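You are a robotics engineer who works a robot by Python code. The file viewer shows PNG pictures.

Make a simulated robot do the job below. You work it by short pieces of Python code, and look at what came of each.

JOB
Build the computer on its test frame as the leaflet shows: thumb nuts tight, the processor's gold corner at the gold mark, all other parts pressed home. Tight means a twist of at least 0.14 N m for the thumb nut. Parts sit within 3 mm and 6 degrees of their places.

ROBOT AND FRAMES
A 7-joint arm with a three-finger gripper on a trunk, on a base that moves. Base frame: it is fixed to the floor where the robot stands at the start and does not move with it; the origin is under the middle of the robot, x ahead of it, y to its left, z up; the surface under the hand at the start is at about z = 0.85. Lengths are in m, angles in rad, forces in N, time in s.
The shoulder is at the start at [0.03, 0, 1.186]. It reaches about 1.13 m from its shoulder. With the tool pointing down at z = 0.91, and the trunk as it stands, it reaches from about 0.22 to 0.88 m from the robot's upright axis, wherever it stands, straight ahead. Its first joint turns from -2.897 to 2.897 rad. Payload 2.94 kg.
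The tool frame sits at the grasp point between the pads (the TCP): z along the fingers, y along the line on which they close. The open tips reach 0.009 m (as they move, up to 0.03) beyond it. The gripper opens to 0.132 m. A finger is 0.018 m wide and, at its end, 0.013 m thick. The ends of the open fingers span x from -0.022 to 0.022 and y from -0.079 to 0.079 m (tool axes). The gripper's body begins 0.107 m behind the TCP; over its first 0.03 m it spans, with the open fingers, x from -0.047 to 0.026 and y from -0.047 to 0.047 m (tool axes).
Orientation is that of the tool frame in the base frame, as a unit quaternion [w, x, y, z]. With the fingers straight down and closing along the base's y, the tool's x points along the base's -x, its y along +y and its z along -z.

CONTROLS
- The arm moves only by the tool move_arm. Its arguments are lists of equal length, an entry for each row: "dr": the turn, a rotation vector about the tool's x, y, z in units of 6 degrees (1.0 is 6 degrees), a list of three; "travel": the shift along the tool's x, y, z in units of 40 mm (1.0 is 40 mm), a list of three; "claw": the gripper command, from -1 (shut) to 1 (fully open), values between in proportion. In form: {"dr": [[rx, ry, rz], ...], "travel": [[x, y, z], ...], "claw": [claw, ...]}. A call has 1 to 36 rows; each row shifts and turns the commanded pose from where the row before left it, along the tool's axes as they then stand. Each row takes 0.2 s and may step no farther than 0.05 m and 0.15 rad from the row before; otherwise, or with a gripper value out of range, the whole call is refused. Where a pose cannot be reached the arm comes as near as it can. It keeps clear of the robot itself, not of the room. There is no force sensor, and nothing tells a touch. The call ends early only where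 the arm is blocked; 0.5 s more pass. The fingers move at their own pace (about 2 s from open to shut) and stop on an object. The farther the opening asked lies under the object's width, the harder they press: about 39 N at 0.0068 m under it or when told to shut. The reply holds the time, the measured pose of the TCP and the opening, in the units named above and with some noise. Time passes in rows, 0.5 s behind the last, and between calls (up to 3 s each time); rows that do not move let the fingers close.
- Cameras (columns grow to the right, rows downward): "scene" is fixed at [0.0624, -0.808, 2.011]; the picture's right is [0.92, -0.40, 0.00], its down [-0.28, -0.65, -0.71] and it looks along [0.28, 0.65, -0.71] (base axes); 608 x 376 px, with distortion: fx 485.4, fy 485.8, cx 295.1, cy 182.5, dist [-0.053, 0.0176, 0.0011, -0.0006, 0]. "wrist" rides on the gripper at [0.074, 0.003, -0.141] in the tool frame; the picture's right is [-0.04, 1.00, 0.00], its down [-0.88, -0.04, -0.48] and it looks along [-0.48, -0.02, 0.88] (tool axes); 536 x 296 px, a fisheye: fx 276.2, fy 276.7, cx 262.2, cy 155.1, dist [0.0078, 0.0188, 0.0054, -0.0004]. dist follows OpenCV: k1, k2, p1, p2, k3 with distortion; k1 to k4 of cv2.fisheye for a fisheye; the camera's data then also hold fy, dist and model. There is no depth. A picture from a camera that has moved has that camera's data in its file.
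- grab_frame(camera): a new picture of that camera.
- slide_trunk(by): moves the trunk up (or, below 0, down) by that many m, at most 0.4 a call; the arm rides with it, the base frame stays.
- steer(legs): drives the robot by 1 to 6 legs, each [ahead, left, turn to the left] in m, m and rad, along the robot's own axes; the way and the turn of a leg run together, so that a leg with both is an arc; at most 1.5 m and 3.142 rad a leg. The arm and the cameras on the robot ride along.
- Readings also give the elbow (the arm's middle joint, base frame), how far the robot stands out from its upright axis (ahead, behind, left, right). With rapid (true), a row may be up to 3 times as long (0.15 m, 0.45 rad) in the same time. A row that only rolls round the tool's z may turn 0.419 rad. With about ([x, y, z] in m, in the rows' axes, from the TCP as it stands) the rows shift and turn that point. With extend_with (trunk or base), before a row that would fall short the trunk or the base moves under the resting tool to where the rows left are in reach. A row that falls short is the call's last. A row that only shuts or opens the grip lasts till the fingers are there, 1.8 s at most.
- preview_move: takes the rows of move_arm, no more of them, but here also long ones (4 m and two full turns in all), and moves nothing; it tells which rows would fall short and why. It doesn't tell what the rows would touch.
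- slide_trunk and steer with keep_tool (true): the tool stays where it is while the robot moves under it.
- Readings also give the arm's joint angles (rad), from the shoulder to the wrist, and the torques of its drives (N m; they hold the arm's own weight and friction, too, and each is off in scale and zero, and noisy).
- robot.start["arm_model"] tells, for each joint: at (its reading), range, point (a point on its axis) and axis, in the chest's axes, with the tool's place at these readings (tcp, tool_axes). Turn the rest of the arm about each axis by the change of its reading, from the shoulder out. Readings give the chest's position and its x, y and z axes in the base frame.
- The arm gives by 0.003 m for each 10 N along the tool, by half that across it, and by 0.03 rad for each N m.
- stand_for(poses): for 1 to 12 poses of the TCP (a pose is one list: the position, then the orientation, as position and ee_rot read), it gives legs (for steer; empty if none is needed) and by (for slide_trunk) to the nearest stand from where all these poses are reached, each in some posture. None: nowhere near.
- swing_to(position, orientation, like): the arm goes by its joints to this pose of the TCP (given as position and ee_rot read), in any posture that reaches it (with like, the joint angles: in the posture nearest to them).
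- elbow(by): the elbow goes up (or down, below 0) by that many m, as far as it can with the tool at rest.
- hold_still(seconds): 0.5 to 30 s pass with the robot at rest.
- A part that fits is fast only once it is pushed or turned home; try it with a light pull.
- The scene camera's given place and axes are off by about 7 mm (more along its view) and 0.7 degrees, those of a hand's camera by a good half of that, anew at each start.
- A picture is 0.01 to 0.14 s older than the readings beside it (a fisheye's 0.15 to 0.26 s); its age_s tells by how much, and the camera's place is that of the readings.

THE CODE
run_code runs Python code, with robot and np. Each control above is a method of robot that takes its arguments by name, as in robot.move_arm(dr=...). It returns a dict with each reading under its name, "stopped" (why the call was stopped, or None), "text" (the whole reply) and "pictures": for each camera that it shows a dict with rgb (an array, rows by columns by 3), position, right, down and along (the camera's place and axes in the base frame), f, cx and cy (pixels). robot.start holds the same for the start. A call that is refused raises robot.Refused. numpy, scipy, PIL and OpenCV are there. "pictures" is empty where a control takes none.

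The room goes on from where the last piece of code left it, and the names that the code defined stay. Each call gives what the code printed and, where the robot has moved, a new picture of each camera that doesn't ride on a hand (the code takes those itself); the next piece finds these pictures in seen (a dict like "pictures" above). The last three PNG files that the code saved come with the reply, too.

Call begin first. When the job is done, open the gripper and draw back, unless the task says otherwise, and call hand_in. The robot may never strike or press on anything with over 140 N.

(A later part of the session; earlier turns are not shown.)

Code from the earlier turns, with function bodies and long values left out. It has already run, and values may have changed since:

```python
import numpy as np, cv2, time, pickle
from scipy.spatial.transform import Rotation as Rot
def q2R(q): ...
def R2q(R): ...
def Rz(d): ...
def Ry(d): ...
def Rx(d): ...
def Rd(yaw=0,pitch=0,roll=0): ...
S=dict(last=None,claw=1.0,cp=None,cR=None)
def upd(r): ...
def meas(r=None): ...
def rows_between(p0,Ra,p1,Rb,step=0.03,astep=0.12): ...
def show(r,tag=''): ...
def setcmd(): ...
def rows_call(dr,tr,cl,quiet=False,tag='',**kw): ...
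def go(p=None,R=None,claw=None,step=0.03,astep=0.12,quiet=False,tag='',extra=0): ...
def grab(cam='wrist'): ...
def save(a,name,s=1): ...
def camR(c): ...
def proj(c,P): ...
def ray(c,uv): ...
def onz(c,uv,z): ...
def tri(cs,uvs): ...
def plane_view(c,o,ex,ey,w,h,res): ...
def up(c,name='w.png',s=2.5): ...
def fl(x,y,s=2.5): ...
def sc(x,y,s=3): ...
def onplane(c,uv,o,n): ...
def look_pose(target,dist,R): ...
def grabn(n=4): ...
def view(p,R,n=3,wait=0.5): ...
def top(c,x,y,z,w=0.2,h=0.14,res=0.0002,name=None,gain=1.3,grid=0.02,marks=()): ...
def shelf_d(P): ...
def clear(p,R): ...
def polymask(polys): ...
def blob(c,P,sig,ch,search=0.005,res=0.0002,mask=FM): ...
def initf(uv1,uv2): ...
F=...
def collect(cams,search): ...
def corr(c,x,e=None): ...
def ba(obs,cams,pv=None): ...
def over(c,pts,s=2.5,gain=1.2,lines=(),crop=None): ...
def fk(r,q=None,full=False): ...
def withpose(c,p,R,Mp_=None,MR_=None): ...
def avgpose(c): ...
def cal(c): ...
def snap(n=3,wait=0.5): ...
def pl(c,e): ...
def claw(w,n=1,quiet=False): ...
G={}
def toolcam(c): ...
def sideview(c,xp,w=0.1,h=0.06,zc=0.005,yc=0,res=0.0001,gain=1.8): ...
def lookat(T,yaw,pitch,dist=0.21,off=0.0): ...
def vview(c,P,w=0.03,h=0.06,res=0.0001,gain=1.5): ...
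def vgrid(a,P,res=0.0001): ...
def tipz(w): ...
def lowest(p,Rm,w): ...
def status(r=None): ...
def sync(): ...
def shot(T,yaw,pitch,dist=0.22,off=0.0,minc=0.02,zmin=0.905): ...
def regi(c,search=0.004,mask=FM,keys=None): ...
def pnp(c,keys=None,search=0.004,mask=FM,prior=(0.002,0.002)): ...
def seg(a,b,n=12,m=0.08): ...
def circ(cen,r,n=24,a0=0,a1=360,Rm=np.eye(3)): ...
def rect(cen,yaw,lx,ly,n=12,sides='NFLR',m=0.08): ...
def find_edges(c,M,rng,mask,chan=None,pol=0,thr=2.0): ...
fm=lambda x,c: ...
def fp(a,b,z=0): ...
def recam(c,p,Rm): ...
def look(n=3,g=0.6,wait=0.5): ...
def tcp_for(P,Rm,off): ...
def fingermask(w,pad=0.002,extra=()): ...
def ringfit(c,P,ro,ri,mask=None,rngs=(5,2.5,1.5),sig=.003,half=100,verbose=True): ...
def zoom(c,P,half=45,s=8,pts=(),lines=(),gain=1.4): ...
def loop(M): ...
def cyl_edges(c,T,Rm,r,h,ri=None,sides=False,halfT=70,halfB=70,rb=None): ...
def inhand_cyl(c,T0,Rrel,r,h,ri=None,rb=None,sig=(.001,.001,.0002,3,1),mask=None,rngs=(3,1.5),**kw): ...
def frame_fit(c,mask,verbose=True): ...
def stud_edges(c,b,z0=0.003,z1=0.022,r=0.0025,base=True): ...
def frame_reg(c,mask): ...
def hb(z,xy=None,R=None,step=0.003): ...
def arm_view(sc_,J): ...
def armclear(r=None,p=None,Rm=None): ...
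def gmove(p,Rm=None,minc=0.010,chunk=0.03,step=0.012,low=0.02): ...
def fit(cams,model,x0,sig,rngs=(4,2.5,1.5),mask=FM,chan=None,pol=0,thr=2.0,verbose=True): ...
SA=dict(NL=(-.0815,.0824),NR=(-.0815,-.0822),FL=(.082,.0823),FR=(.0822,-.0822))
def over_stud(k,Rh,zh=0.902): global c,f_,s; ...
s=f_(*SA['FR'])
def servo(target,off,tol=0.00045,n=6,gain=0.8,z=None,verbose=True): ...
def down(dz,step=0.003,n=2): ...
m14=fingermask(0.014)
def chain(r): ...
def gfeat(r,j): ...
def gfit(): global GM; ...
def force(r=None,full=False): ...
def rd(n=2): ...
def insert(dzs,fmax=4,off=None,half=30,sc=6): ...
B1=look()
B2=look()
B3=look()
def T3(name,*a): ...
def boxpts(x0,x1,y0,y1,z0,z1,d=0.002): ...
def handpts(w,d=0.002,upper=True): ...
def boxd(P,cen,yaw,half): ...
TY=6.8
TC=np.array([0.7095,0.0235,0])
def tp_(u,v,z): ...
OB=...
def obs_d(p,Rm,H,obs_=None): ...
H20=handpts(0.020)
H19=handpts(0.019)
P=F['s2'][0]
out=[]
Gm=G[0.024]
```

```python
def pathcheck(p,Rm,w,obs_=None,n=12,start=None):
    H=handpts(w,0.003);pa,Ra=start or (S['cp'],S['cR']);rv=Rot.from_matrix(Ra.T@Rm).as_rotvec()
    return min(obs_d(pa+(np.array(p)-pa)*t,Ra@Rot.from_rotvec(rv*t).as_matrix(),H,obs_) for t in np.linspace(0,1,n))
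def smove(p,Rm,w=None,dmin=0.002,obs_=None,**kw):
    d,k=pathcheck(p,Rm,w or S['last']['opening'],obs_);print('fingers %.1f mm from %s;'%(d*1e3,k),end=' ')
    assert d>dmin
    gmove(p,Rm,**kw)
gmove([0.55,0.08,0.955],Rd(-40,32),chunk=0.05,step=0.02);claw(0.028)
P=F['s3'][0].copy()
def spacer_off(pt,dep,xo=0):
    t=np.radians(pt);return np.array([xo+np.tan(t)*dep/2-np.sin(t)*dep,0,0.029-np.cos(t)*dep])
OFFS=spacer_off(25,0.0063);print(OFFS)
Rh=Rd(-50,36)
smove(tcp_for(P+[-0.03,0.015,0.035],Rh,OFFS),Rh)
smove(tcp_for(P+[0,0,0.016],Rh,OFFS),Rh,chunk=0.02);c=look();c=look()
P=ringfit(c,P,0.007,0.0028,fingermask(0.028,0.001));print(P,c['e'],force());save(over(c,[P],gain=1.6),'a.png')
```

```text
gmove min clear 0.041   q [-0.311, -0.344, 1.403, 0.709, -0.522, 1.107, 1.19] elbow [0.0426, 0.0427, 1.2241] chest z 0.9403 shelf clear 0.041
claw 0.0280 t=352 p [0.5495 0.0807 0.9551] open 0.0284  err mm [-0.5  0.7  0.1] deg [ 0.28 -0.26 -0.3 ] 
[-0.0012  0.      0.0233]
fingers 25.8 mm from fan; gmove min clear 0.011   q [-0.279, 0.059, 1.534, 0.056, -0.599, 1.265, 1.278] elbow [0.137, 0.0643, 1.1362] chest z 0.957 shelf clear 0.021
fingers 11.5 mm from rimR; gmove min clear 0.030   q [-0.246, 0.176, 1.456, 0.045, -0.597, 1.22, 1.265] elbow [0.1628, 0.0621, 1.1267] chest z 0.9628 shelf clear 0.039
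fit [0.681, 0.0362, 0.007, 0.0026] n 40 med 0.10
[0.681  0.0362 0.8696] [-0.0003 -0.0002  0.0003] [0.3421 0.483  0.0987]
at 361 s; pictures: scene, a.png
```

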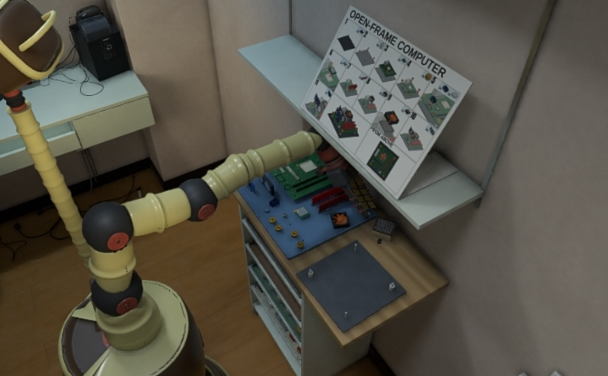

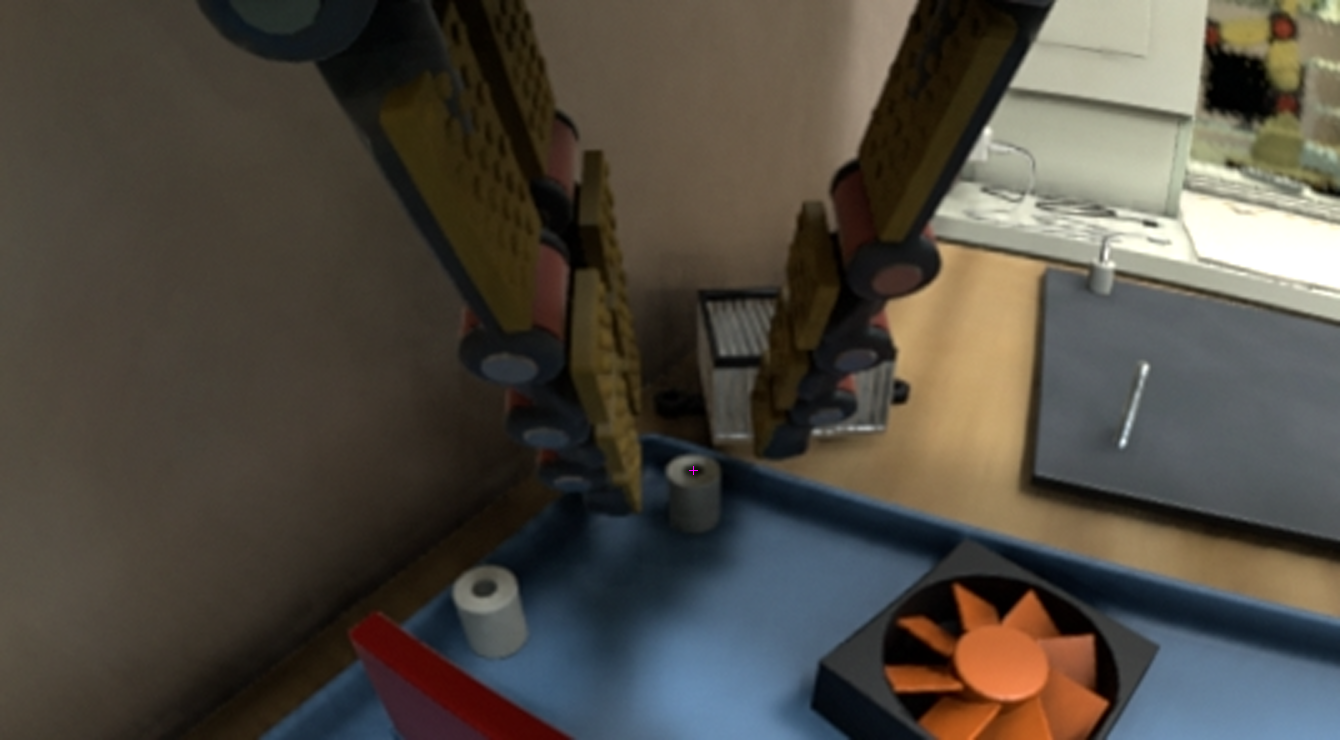

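```python
claw(0.021)
Rg=Rd(-55,25)
smove(tcp_for(P+[0,0,0.005],Rg,OFFS),Rg,chunk=0.015,low=0.012);c=look()
def sp_t(c):
    global P
    P=ringfit(c,P,0.007,0.0028,fingermask(0.021,0.001),verbose=False,rngs=(3,1.5));return P
sp_t(c);print(P,c['e'],force())
c,ok=servo(sp_t,OFFS,tol=0.0007,z=P[2]+0.0005);print(force());status()
T0=c['tR'].T@(P-c['tp']);print(T0,obs_d(c['tp'],c['tR'],handpts(0.021)))
save(zoom(c,P,45,8,pts=[P],gain=2),'a.png')
```

```text
claw 0.0210 t=362 p [0.6711 0.0455 0.9041] open 0.0214  err mm [-0.2 -0.8  0.8] deg [-0.12  0.02 -0.2 ] 
fingers 6.0 mm from rimR; gmove min clear 0.020   q [-0.192, 0.318, 1.272, 0.049, -0.408, 1.332, 1.222] elbow [0.1974, 0.0557, 1.1334] chest z 0.9636 shelf clear 0.020
[0.6814 0.0352 0.8696] [ 0.001  -0.0009  0.0002] [ 1.2466 -0.1878 -1.1035]
  servo d [-0.27 -0.73 -4.57]
  servo d [ 0.71 -1.14 -1.64]
  servo d [-0.31  0.51 -0.03]
[0.3481 0.0646 0.0919]
  q [-0.192, 0.318, 1.278, 0.051, -0.408, 1.323, 1.225] elbow [0.1976, 0.0545, 1.1307] chest z 0.9636 shelf clear 0.024
[-0.0004  0.      0.0235] (np.float64(0.001724728341335992), 'rimR')
at 368 s; pictures: scene, a.png
```

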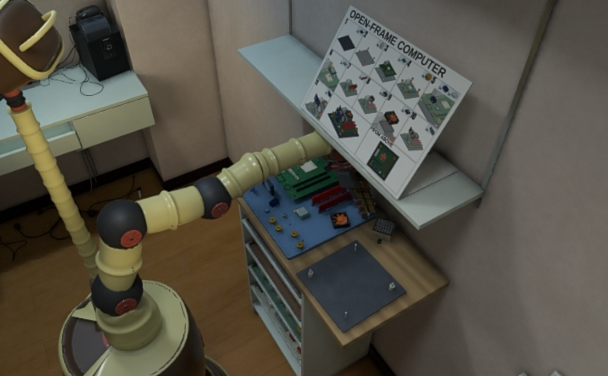

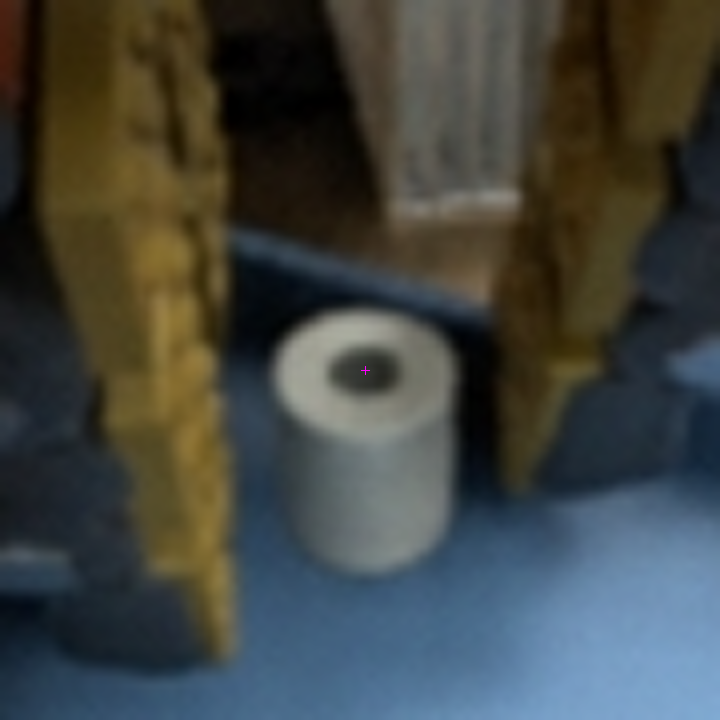

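```python
go(S['cp']+[0,0,-0.0005],quiet=True);c0=look();P=sp_t(c0);T0=c0['tR'].T@(P-c0['tp']);print(T0,force())
claw(0.0105);c1=look();print(force())
go(S['cp']+[0,0,0.005],step=0.003);c2=look();status()
ims=[]
for c in(c0,c1,c2):
    T,Rr,im=inhand_cyl(c,T0,Rg.T,0.007,0.016,0.0028);ims.append(im);print(T,T-Rr[:,2]*0.016)
save(np.hstack(ims),'a.png');HB=T-Rr[:,2]*0.016
```

```text
[-0.0003  0.0005  0.0228] [0.5983 0.9579 1.5335]
claw 0.0105 t=370 p [0.6757 0.0434 0.8901] open 0.0131  err mm [ 0.6 -0.6 -0.1] deg [-0.11  0.12 -0.48] 
[0.3316 0.5353 0.0445]
 t=371 p [0.6758 0.0427 0.8949] open 0.0131  err mm [ 0.4 -1.   0.2] deg [-0.07  0.01 -0.29] 
  q [-0.192, 0.318, 1.271, 0.054, -0.41, 1.328, 1.222] elbow [0.1984, 0.0549, 1.1341] chest z 0.9636 shelf clear 0.021
fit [-0.0002, 0.0005, 0.0229, -4.6941, 0.2935] n 43 med 0.24
[-0.0002  0.0005  0.0229] [0.0054 0.0004 0.0379]
fit [-0.0007, 0.0004, 0.0229, -4.0191, 0.2866] n 43 med 0.27
[-0.0007  0.0004  0.0229] [0.005  0.0004 0.0379]
fit [-0.0008, 0.0004, 0.0229, -3.4413, 0.14] n 43 med 0.19
[-0.0008  0.0004  0.0229] [0.0051 0.0003 0.0378]
at 372 s; pictures: scene, a.png
```

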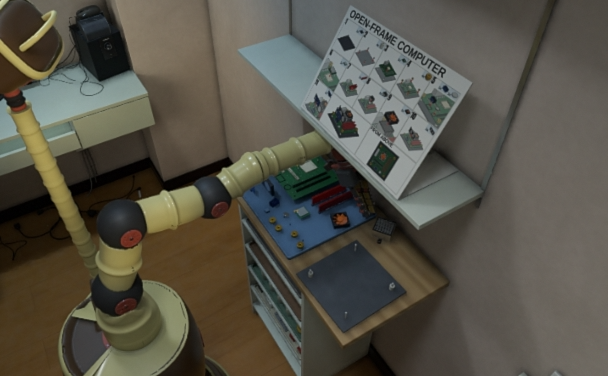

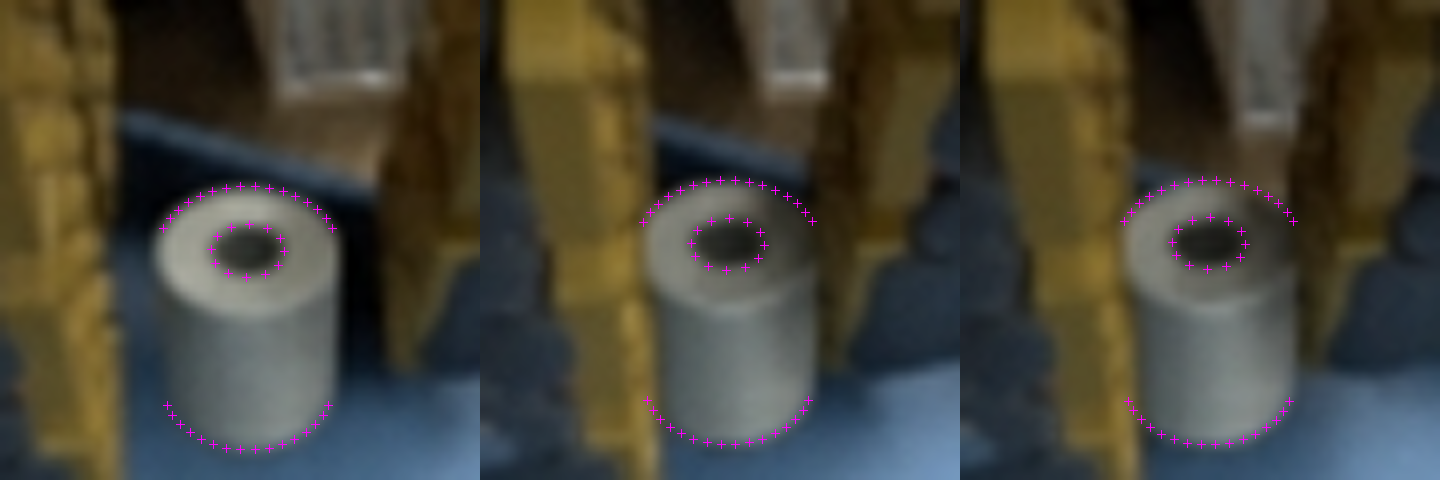

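```python
HB=T-(Ry(0.5)@Rg.T)[:,2]*0.016;print(HB)
P=F['s3'][0]
smove(tcp_for(P+[-0.003,0.003,0.018],Rh,OFFS),Rh,chunk=0.02,dmin=0.001)
smove(tcp_for(P+[-0.06,0.02,0.035],Rh,OFFS),Rh,chunk=0.02)
gmove([0.54,0.06,0.94],Rd(-30,33),chunk=0.04,step=0.02)
gmove([0.47,-0.10,0.96],Rd(0,25),chunk=0.2,step=0.025)
Rp=Rd(0,25)
gmove(tcp_for([*fp(*SA['NR'])[:2],0.92],Rp,HB),Rp,chunk=0.2,step=0.025)
over_stud('NR',Rp)
T2,Rr,im=inhand_cyl(c,T0,Rg.T,0.007,0.016,0.0028);print(T2)
```

```text
[0.0061 0.0004 0.0373]
fingers 6.3 mm from rimR; gmove min clear 0.024   q [-0.251, 0.161, 1.45, 0.075, -0.6, 1.215, 1.279] elbow [0.1585, 0.0651, 1.137] chest z 0.9635 shelf clear 0.034
fingers 15.1 mm from fan; gmove min clear 0.020   q [-0.3, -0.075, 1.611, 0.157, -0.609, 1.237, 1.326] elbow [0.1102, 0.0634, 1.1543] chest z 0.9637 shelf clear 0.020
gmove min clear 0.031   q [-0.262, -0.546, 1.684, 0.641, -0.483, 0.986, 0.983] elbow [0.0099, 0.0294, 1.2119] chest z 0.9643 shelf clear 0.077
gmove min clear 0.121   q [0.223, -0.766, 1.607, 0.925, 0.12, 0.946, -0.269] elbow [-0.0523, -0.0105, 1.2413] chest z 0.9642 shelf clear 0.156
gmove min clear 0.208   q [0.564, -0.634, 1.55, 0.873, 0.279, 0.991, -0.668] elbow [-0.0298, -0.0378, 1.246] chest z 0.9628 shelf clear 0.208
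gmove min clear 0.209   q [0.564, -0.637, 1.569, 0.888, 0.286, 0.958, -0.681] elbow [-0.0305, -0.0377, 1.2446] chest z 0.9628 shelf clear 0.209
fit [0.5137, -0.1635, 9.5613] n 117 med 0.20
[ 0.447  -0.2581  0.8555] [-0.0014  0.0001 -0.0018]
fit [-0.0007, 0.0007, 0.0228, -1.9281, -0.3357] n 41 med 0.25
[-0.0007  0.0007  0.0228]
at 389 s; pictures: scene, b.png, c.png
```

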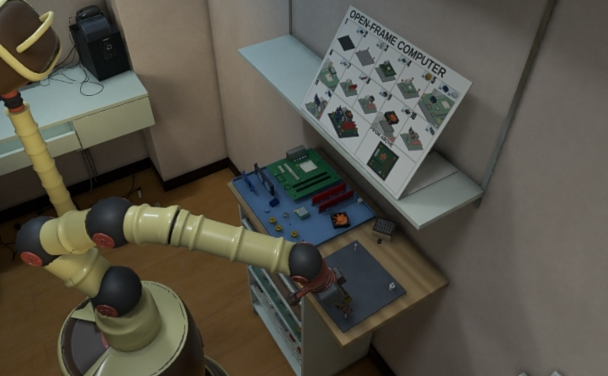

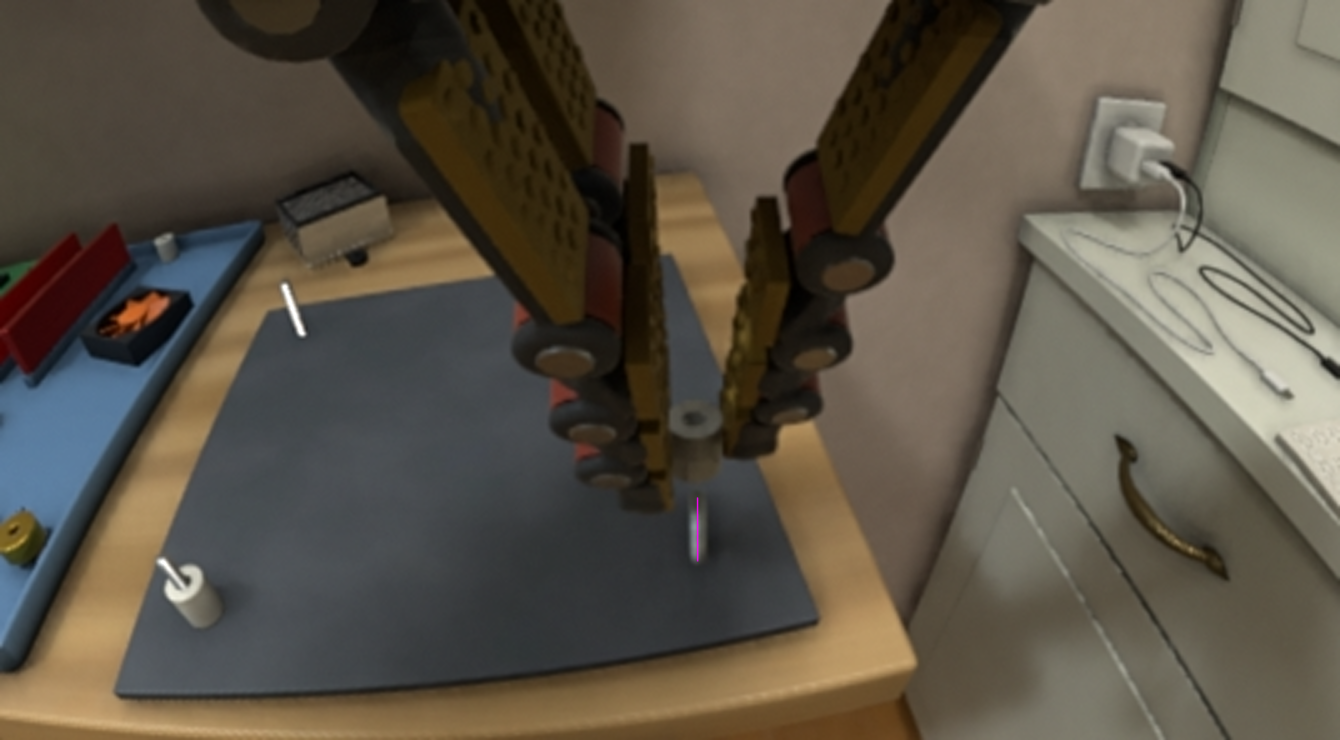

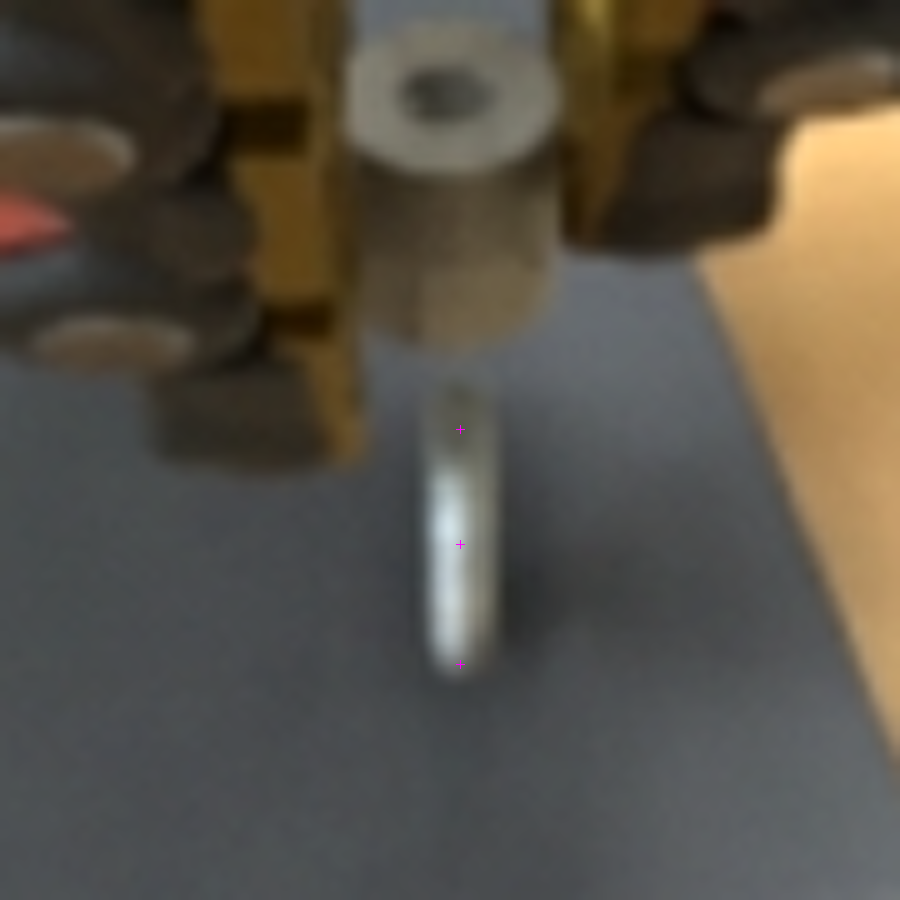

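```python
def put_spacer(k):
    global ims
    c,ok=servo(lambda c:frame_fit(c,m14,False)(*SA[k]),HB,z=0.8895)
    ims=[zoom(toolcam(c),HB,30,5,gain=2)]
    if not insert((0.004,0.003,0.004,0.007,0.007,0.004),fmax=3,sc=5): 
        save(np.hstack(ims[-5:]),'a.png');return False
    insert((0.002,0.002,0.002),fmax=2.5,sc=5);save(np.hstack(ims[:5]),'a.png')
    go(S['cp']+[0,0,0.001],quiet=True);claw(0.03);return True
hb(0.891,step=0.005)
if put_spacer('NR'):
    gmove(S['cp']+[-0.02,0,0.035]);c=look();save(zoom(c,s+[0,0,0.015],40,8,gain=2),'b.png')
```

```text
servo d [-0.16 -0.1  -1.93]
  servo d [-0.01  0.1  -0.76]
  err [-1.1 -1.1 -0. ] F [-0.4  0.4  0.1] t7 0.04 open 0.0131 z 0.8862
  err [ 0.4 -0.2  1. ] F [-0.1  0.3  0.1] t7 -0.02 open 0.0131 z 0.8843
  err [-0.2  0.1  1.3] F [0.2 0.  0. ] t7 0.0 open 0.0131 z 0.8806
  err [ 1.4 -0.8  0.2] F [-0.2  0.1  0.3] t7 -0.01 open 0.0131 z 0.8725
  err [0.4 0.4 0.8] F [-0.4  0.4  0.4] t7 0.01 open 0.0131 z 0.8661
  err [0.5 0.5 0.6] F [-0.4  0.5 -0.2] t7 0.05 open 0.0131 z 0.8619
  err [0.7 0.8 1.1] F [-0.5 -0.   0.2] t7 -0.01 open 0.0131 z 0.8603
  err [ 0.7 -0.4  1.4] F [-0.3  0.   0.7] t7 0.02 open 0.0131 z 0.8587
  err [ 0.3 -0.4  2.3] F [-1.4  0.4  3.4] t7 0.0 open 0.0131 z 0.8576
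contact
claw 0.0300 t=403 p [ 0.437  -0.2588  0.8947] open 0.0292  err mm [ 0.6 -0.6  2. ] deg [ 0.19 -0.29 -0.31] 
gmove min clear 0.221   q [0.585, -0.684, 1.576, 0.956, 0.3, 0.939, -0.714] elbow [-0.0407, -0.0324, 1.2435] chest z 0.9628 shelf clear 0.229
at 405 s; pictures: scene, a.png, b.png
```

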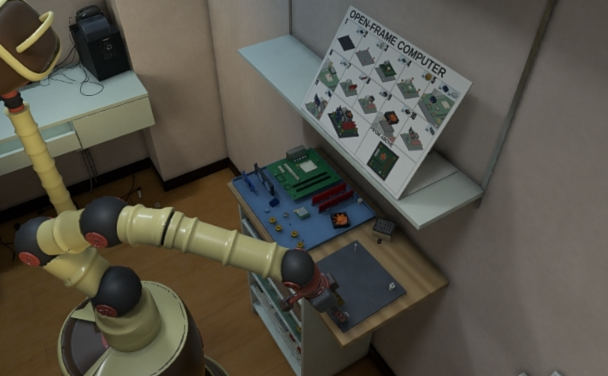

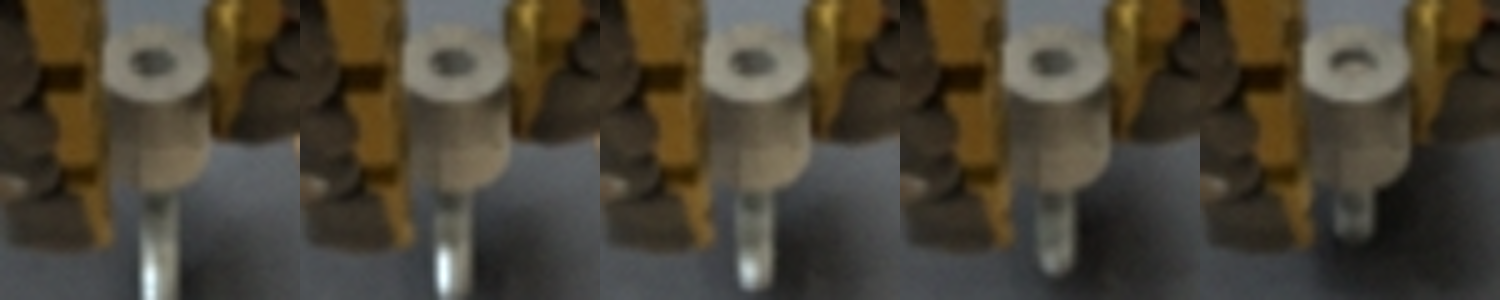

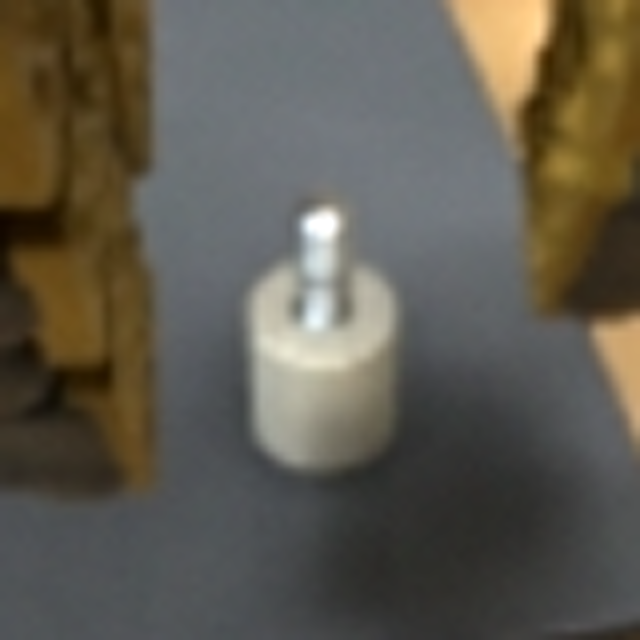

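```python
gmove([0.47,-0.15,0.96],Rd(0,25),chunk=0.2,step=0.025)
gmove([0.52,0.05,0.95],Rd(15,33,6),chunk=0.2,step=0.03);claw(0.02)
P=F['s2'][0].copy();OFFS=spacer_off(26,0.0062)
Rg=Rd(17,26,6);Rh=Rd(17,33,6)
print(obs_d(tcp_for(P,Rg,OFFS),Rg,H19),obs_d(tcp_for(P,Rg,OFFS),Rg,H19,{'r':OB['ram2']}))
smove(tcp_for(P+[-0.04,-0.025,0.035],Rh,OFFS),Rh)
smove(tcp_for(P+[0,-0.003,0.018],Rh,OFFS),Rh,chunk=0.02);c=look();c=look()
P=ringfit(c,P,0.007,0.0028,fingermask(0.02,0.001));print(P,c['e'],force());save(over(c,[P,[0.6778,0.1274,0.8902]],gain=1.6),'a.png')
```

```text
gmove min clear 0.160   q [0.33, -0.66, 1.496, 0.969, 0.178, 0.923, -0.401] elbow [-0.0353, -0.0189, 1.2597] chest z 0.9637 shelf clear 0.160
gmove min clear 0.117   q [0.033, -0.634, 1.51, 0.988, 0.375, 0.775, -0.52] elbow [-0.0237, -0.0057, 1.2538] chest z 0.9642 shelf clear 0.117
claw 0.0200 t=411 p [0.5213 0.0496 0.9518] open 0.0204  err mm [ 1.3 -0.4  1.8] deg [ 0.18 -0.23 -0.41] 
(np.float64(0.0008518495555491839), 'rimF') (np.float64(0.0012391546211855014), 'r')
fingers 21.9 mm from fan; gmove min clear 0.023   q [0.005, -0.176, 1.333, 0.67, 0.367, 0.812, -0.515] elbow [0.0921, -0.0035, 1.219] chest z 0.9433 shelf clear 0.023
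fingers 8.1 mm from ram2; gmove min clear 0.023   q [-0.03, -0.012, 1.255, 0.586, 0.346, 0.796, -0.471] elbow [0.1304, 0.0013, 1.2039] chest z 0.9428 shelf clear 0.031
fit [0.6899, 0.0973, 0.0071, 0.0026] n 35 med 0.15
[0.6899 0.0973 0.8698] [-0.0001 -0.0001  0.    ] [ 0.3021  0.0075 -0.1835]
at 421 s; pictures: scene, a.png
```

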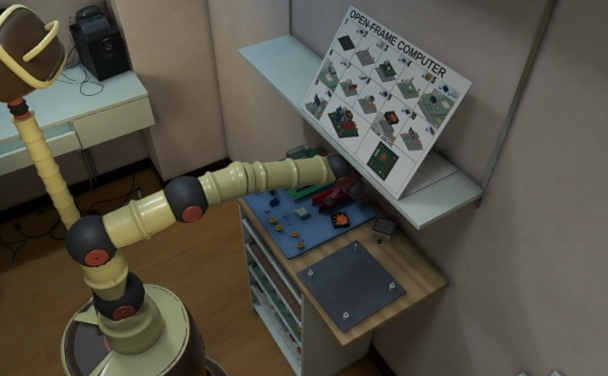

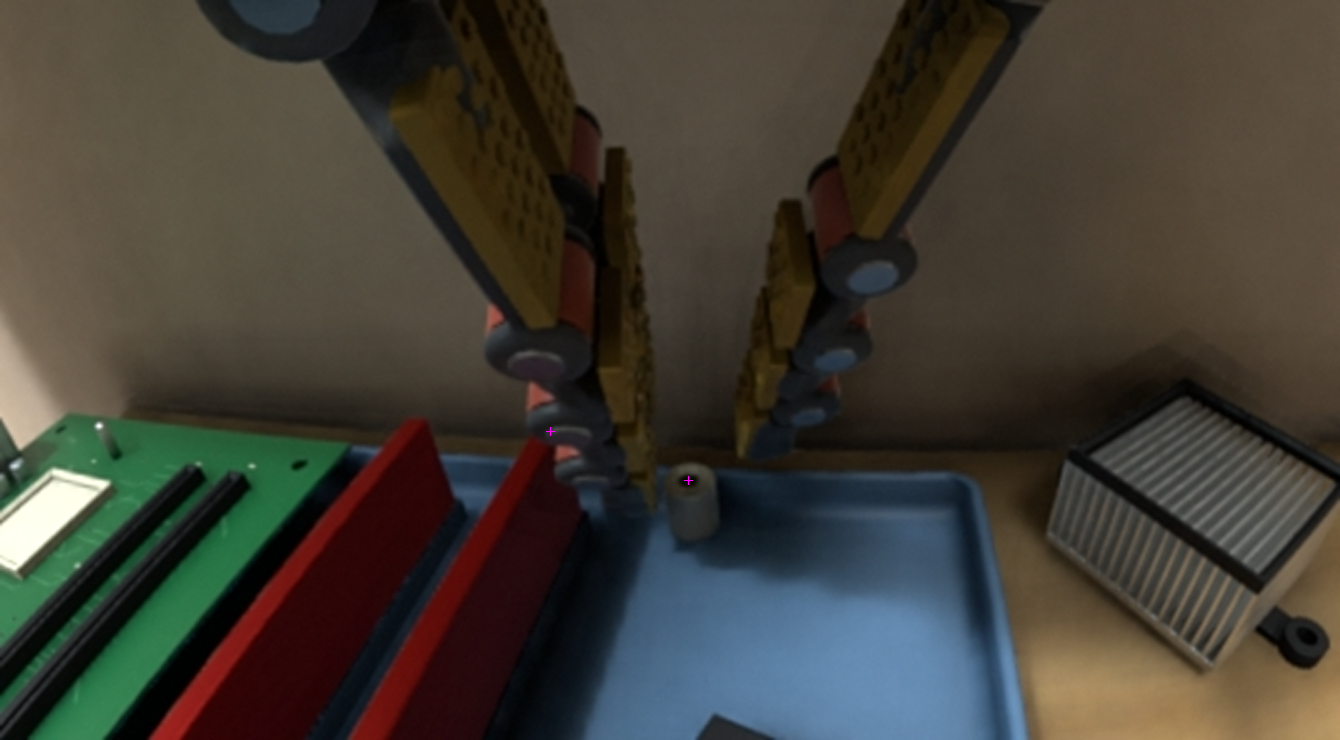

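```python
def sp_t(c):
    global P
    P=ringfit(c,P,0.007,0.0028,fingermask(0.020,0.001),verbose=False,rngs=(3,1.5));return P
smove(tcp_for(P+[0,-0.001,0.009],Rg,OFFS),Rg,chunk=0.015,low=0.012)
c,ok=servo(lambda c:sp_t(c)+[0,-0.0008,0],OFFS,tol=0.0007,z=P[2]+0.007);print(force());status()
c,ok=servo(lambda c:sp_t(c)+[0,-0.0008,0],OFFS,tol=0.0007,z=P[2]+0.003);print(force());status()
c,ok=servo(lambda c:sp_t(c)+[0,-0.0005,0],OFFS,tol=0.0007,z=P[2]+0.0002,n=3);print(force());status()
c0=c;T0=c['tR'].T@(P-c['tp']);print(T0,obs_d(c['tp'],c['tR'],handpts(0.02)))
save(zoom(c,P,60,8,pts=[P],gain=2),'a.png')
```

```text
fingers 4.8 mm from ram2; gmove min clear 0.015   q [-0.045, 0.099, 1.15, 0.552, 0.265, 0.927, -0.387] elbow [0.1592, 0.013, 1.1994] chest z 0.9428 shelf clear 0.015
  servo d [ 0.21  0.21 -2.73]
  servo d [ 0.1  -0.15 -0.6 ]
[0.0513 0.0208 0.2137]
  q [-0.045, 0.101, 1.152, 0.552, 0.265, 0.923, -0.387] elbow [0.1586, 0.0117, 1.196] chest z 0.9428 shelf clear 0.018
  servo d [-0.07 -0.19 -4.62]
  servo d [-0.05  0.39 -0.82]
[0.0758 0.2306 0.032 ]
  q [-0.044, 0.103, 1.155, 0.553, 0.267, 0.916, -0.391] elbow [0.1588, 0.0085, 1.1953] chest z 0.9428 shelf clear 0.021
  servo d [-0.17  0.67 -3.57]
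  servo d [-0.28 -0.13 -1.39]
  servo d [-0.11 -0.31 -1.14]
[ 1.0774 -0.9845  3.7831]
  q [-0.047, 0.101, 1.159, 0.557, 0.265, 0.909, -0.389] elbow [0.1593, 0.0123, 1.1943] chest z 0.9428 shelf clear 0.024
[-0.0006  0.0001  0.0246] (np.float64(0.0018467059905694658), 'ram2')
at 429 s; pictures: scene, a.png
```

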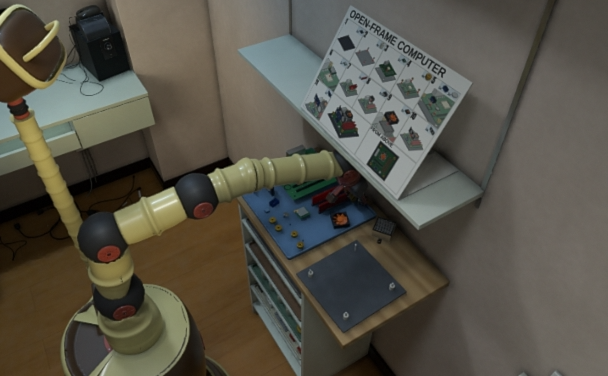

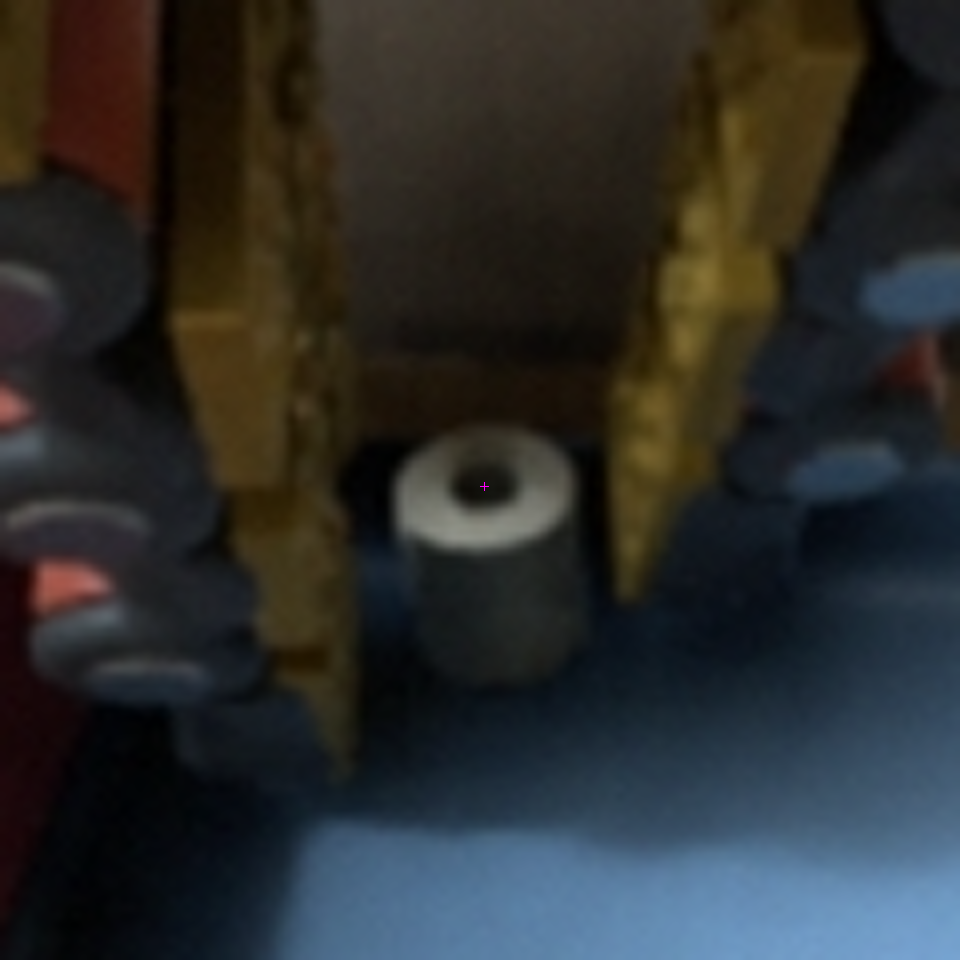

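```python
go(S['cp']+[0,0,0.0012],quiet=True);c0=look();print(force());P=sp_t(c0);T0=c0['tR'].T@(P-c0['tp']);print(T0)
claw(0.011);c1=look();print(force())
go(S['cp']+[0,0,0.004],step=0.002);c2=look();status()
ims=[]
for c in(c0,c1,c2):
    T,Rr,im=inhand_cyl(c,T0,Rg.T,0.007,0.0155,0.0028,sig=(.001,.001,.0002,3,5));ims.append(im);print(T,T-Rr[:,2]*0.016)
save(np.hstack(ims),'a.png')
```

```text
[ 0.444  -0.1836  2.9954]
[-0.0011  0.0001  0.0255]
claw 0.0110 t=432 p [0.6808 0.0924 0.89  ] open 0.0121  err mm [ 1.7  1.5 -1.9] deg [-0.08 -0.26 -0.34] 
[-0.3656 -0.1613  0.4854]
 t=434 p [0.6804 0.092  0.8949] open 0.0121  err mm [ 0.6  0.7 -0.2] deg [-0.08 -0.26 -0.34] 
  q [-0.045, 0.103, 1.152, 0.557, 0.267, 0.918, -0.389] elbow [0.1576, 0.0113, 1.1998] chest z 0.9428 shelf clear 0.020
fit [-0.0011, 0.0, 0.0255, -1.8314, -2.9299] n 43 med 0.17
[-0.0011  0.      0.0255] [ 0.0054 -0.0008  0.0401]
fit [-0.0019, 0.001, 0.0254, 1.9544, 0.9323] n 40 med 0.41
[-0.0019  0.001   0.0254] [ 0.0056 -0.0007  0.0394]
fit [-0.002, 0.001, 0.0254, 0.7137, 0.5525] n 42 med 0.27
[-0.002   0.001   0.0254] [ 0.0052 -0.0006  0.0396]
at 434 s; pictures: scene, a.png
```

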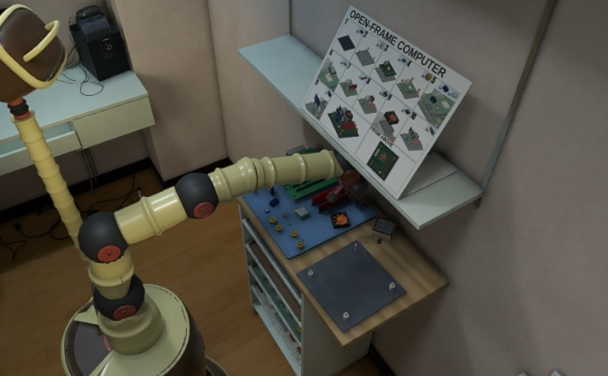

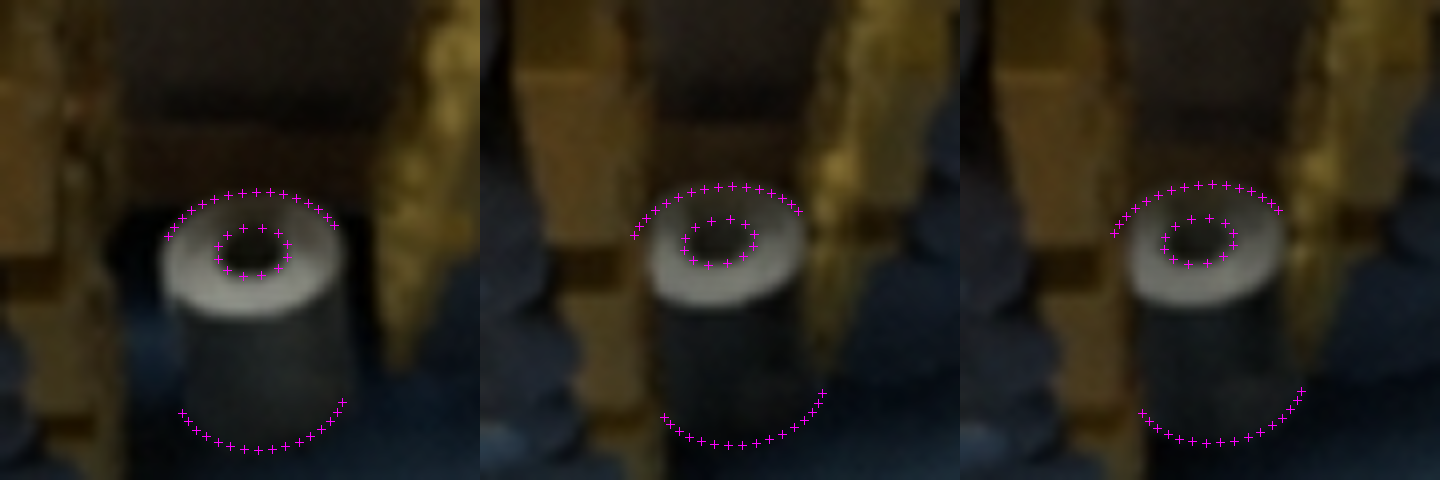

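```python
zg=c1['tp'][2];print(zg)
smove(S['cp']+[-0.022,-0.026,0.0],S['cR'],dmin=0.001,step=0.005)
c=look();print(S['cp'])
for i in range(6):
    c=down(0.0013);print(c['tp'][2])
    if c['F'][2]>1.0: break
c3=look();claw(0.026);c4=look()
save(np.hstack([zoom(toolcam(c),T0,30,8,gain=2) for c in(c3,c4)]),'a.png')
```

```text
0.8911349060064939
fingers 5.6 mm from rimF; gmove min clear 0.022   q [-0.005, 0.012, 1.199, 0.613, 0.288, 0.916, -0.44] elbow [0.1358, -0.0011, 1.201] chest z 0.9378 shelf clear 0.026
[0.6578 0.0658 0.8949]
  err [-0.7  0.6  0.4] F [0.1 0.1 0.2] t7 0.04 open 0.0121 0.8939276403868416
  err [ 0.  -0.7 -0.3] F [ 0.7 -0.  -0.5] t7 -0.02 open 0.0121 0.8919979342235878
  err [-0.2  0.2 -0.5] F [-0.4  0.   0.3] t7 0.01 open 0.0121 0.8904184428113165
  err [-0.7 -0.1  1.4] F [ 0.8 -0.6  2.3] t7 -0.04 open 0.0121 0.8910450812093944
claw 0.0260 t=442 p [0.6572 0.0671 0.8902] open 0.0258  err mm [-0.1  1.3 -0.3] deg [-0.08 -0.26 -0.34]
at 443 s; pictures: scene, a.png
```

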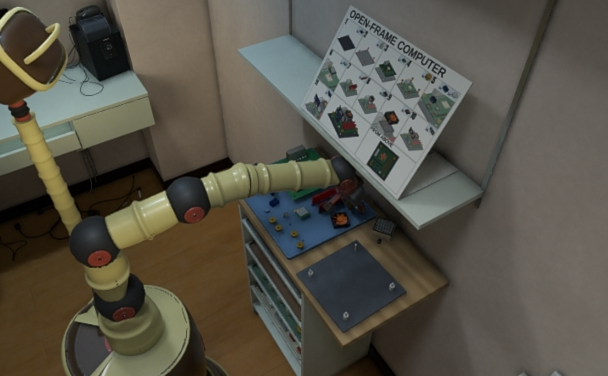

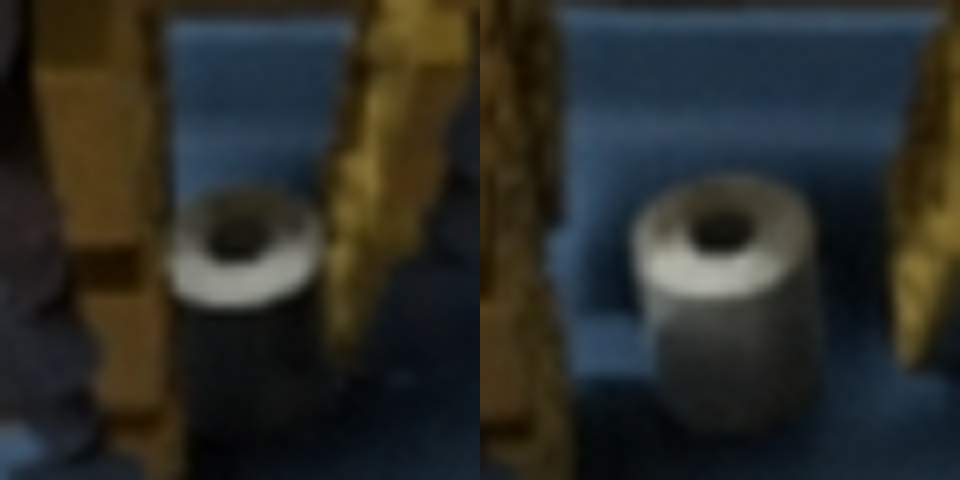

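```python
P=c4['tp']+c4['tR']@T0;P[2]=0.8698
def sp_t(c):
    global P
    P=ringfit(c,P,0.007,0.0028,fingermask(0.026,0.001),verbose=False,rngs=(3,1.5));return P
print(sp_t(c4))
Rg=Rd(10,20);OFFS=spacer_off(20,0.0072)
smove(tcp_for(P+[0,0,0.002],Rg,OFFS),Rg,chunk=0.012,dmin=0.0003,low=0.012)
c0,ok=servo(sp_t,OFFS,tol=0.0007,z=P[2],n=4);print(force());status();T0=c0['tR'].T@(P-c0['tp']);print(T0)
assert ok
claw(0.0105);c1=look()
go(S['cp']+[0,0,0.004],step=0.003);c2=look();status()
ims=[]
for c in(c0,c1,c2):
    T,Rr,im=inhand_cyl(c,T0,Rg.T,0.007,0.0155,0.0028);ims.append(im);print(T,T-Rr[:,2]*0.016)
save(np.hstack(ims),'a.png')
```

```text
[0.6682 0.0728 0.8698]
fingers 2.1 mm from floor; gmove min clear 0.015   q [-0.082, 0.066, 1.473, 0.086, 0.037, 1.159, -0.094] elbow [0.1471, 0.0168, 1.1305] chest z 0.9408 shelf clear 0.017
  servo d [-0.13  0.34 -5.69]
  servo d [-0.25  0.44  1.3 ]
  servo d [-0.11  0.22  0.89]
[ 1.9438 -0.0482  2.4597]
  q [-0.082, 0.07, 1.485, 0.105, 0.038, 1.126, -0.094] elbow [0.1514, 0.0182, 1.1376] chest z 0.953 shelf clear 0.021
[-0.0014  0.0002  0.0214]
claw 0.0105 t=453 p [0.6598 0.0715 0.8895] open 0.0126  err mm [0.8 0.5 0.1] deg [ 0.19 -0.21 -0.42] 
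 t=454 p [0.6594 0.0719 0.892 ] open 0.0126  err mm [ 0.1  1.1 -1.3] deg [ 0.19 -0.21 -0.42] 
  q [-0.082, 0.07, 1.485, 0.112, 0.037, 1.119, -0.094] elbow [0.1487, 0.0177, 1.1444] chest z 0.9602 shelf clear 0.018
fit [-0.0014, 0.0003, 0.0213, -1.4623, -0.0115] n 40 med 0.18
[-0.0014  0.0003  0.0213] [0.0037 0.0003 0.0365]
fit [-0.0021, 0.0007, 0.0213, -1.7758, 0.8132] n 42 med 0.11
[-0.0021  0.0007  0.0213] [0.0029 0.0005 0.0365]
fit [-0.0021, 0.0007, 0.0213, -1.2853, 0.4046] n 42 med 0.11
[-0.0021  0.0007  0.0213] [0.003  0.0006 0.0365]
at 455 s; pictures: scene, a.png
```

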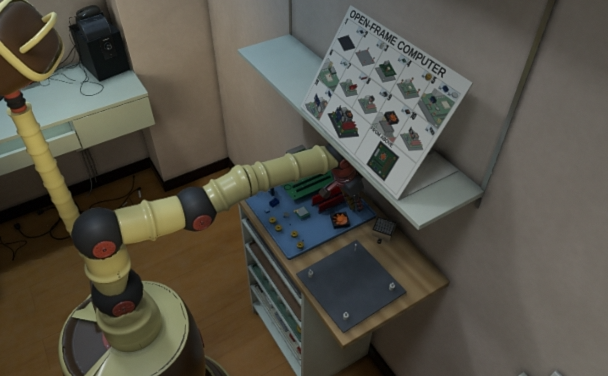

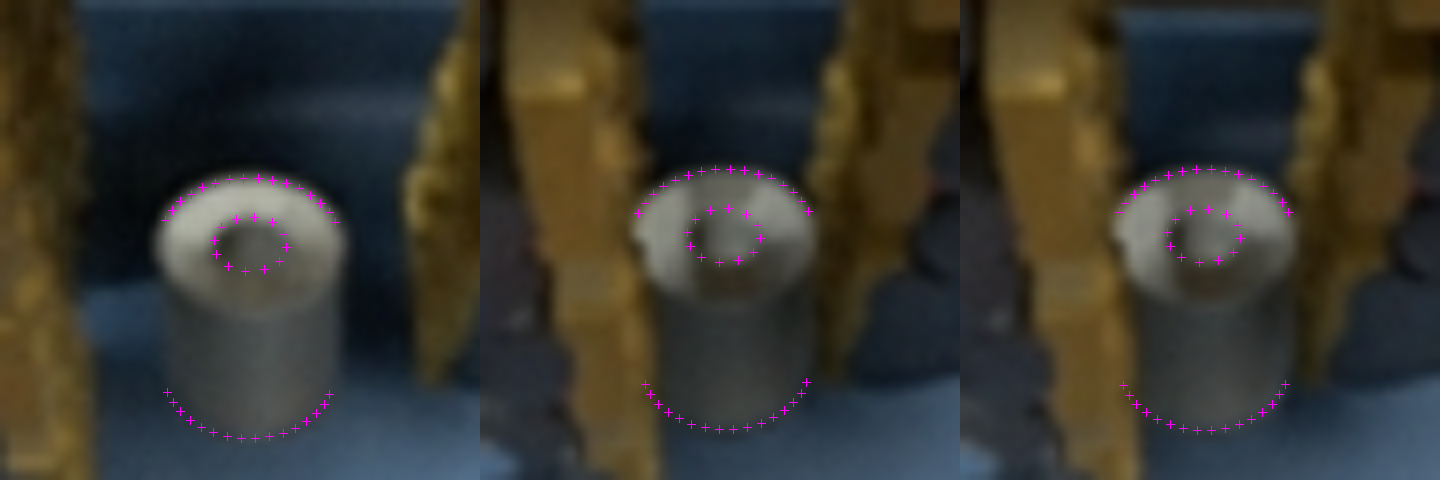

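```python
HB=T-Rg.T[:,2]*0.016;print(HB)
Rh=Rd(10,36)
smove(tcp_for([0.668,0.072,0.868],Rd(10,30),HB),Rd(10,30),chunk=0.015,dmin=0.001,low=0.012)
smove(tcp_for([0.66,0.068,0.888],Rh,HB),Rh,chunk=0.02,low=0.012)
smove(tcp_for([0.58,0.04,0.905],Rh,HB),Rh,chunk=0.03,low=0.012)
Rp=Rd(5,22)
gmove(tcp_for([0.55,-0.06,0.91],Rd(5,28),HB),Rd(5,28),chunk=0.1,step=0.02)
over_stud('FL',Rp)
```

```text
[0.0034 0.0007 0.0364]
fingers 4.8 mm from floor; gmove min clear 0.020   q [-0.073, -0.148, 1.691, 0.155, 0.061, 0.911, -0.117] elbow [0.1023, 0.0143, 1.1474] chest z 0.9588 shelf clear 0.031
fingers 12.2 mm from floor; gmove min clear 0.036   q [-0.065, -0.302, 1.688, 0.372, 0.089, 0.757, -0.148] elbow [0.0724, 0.0104, 1.1751] chest z 0.9588 shelf clear 0.042
fingers 17.8 mm from fan; gmove min clear 0.058   q [-0.021, -0.635, 1.684, 0.771, 0.136, 0.698, -0.223] elbow [-0.0066, 0.001, 1.2142] chest z 0.9611 shelf clear 0.102
gmove min clear 0.101   q [0.148, -0.585, 1.59, 0.787, 0.15, 0.869, -0.304] elbow [-0.0025, -0.0099, 1.2317] chest z 0.961 shelf clear 0.101
gmove min clear 0.042   q [0.138, -0.333, 1.452, 0.635, 0.099, 1.012, -0.253] elbow [0.0551, -0.0208, 1.2238] chest z 0.9489 shelf clear 0.042
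fit [0.5139, -0.1631, 9.6553] n 69 med 0.12
[ 0.5809 -0.0683  0.8555] [-0.0015  0.0024 -0.0004]
at 468 s; pictures: scene, b.png, c.png
```

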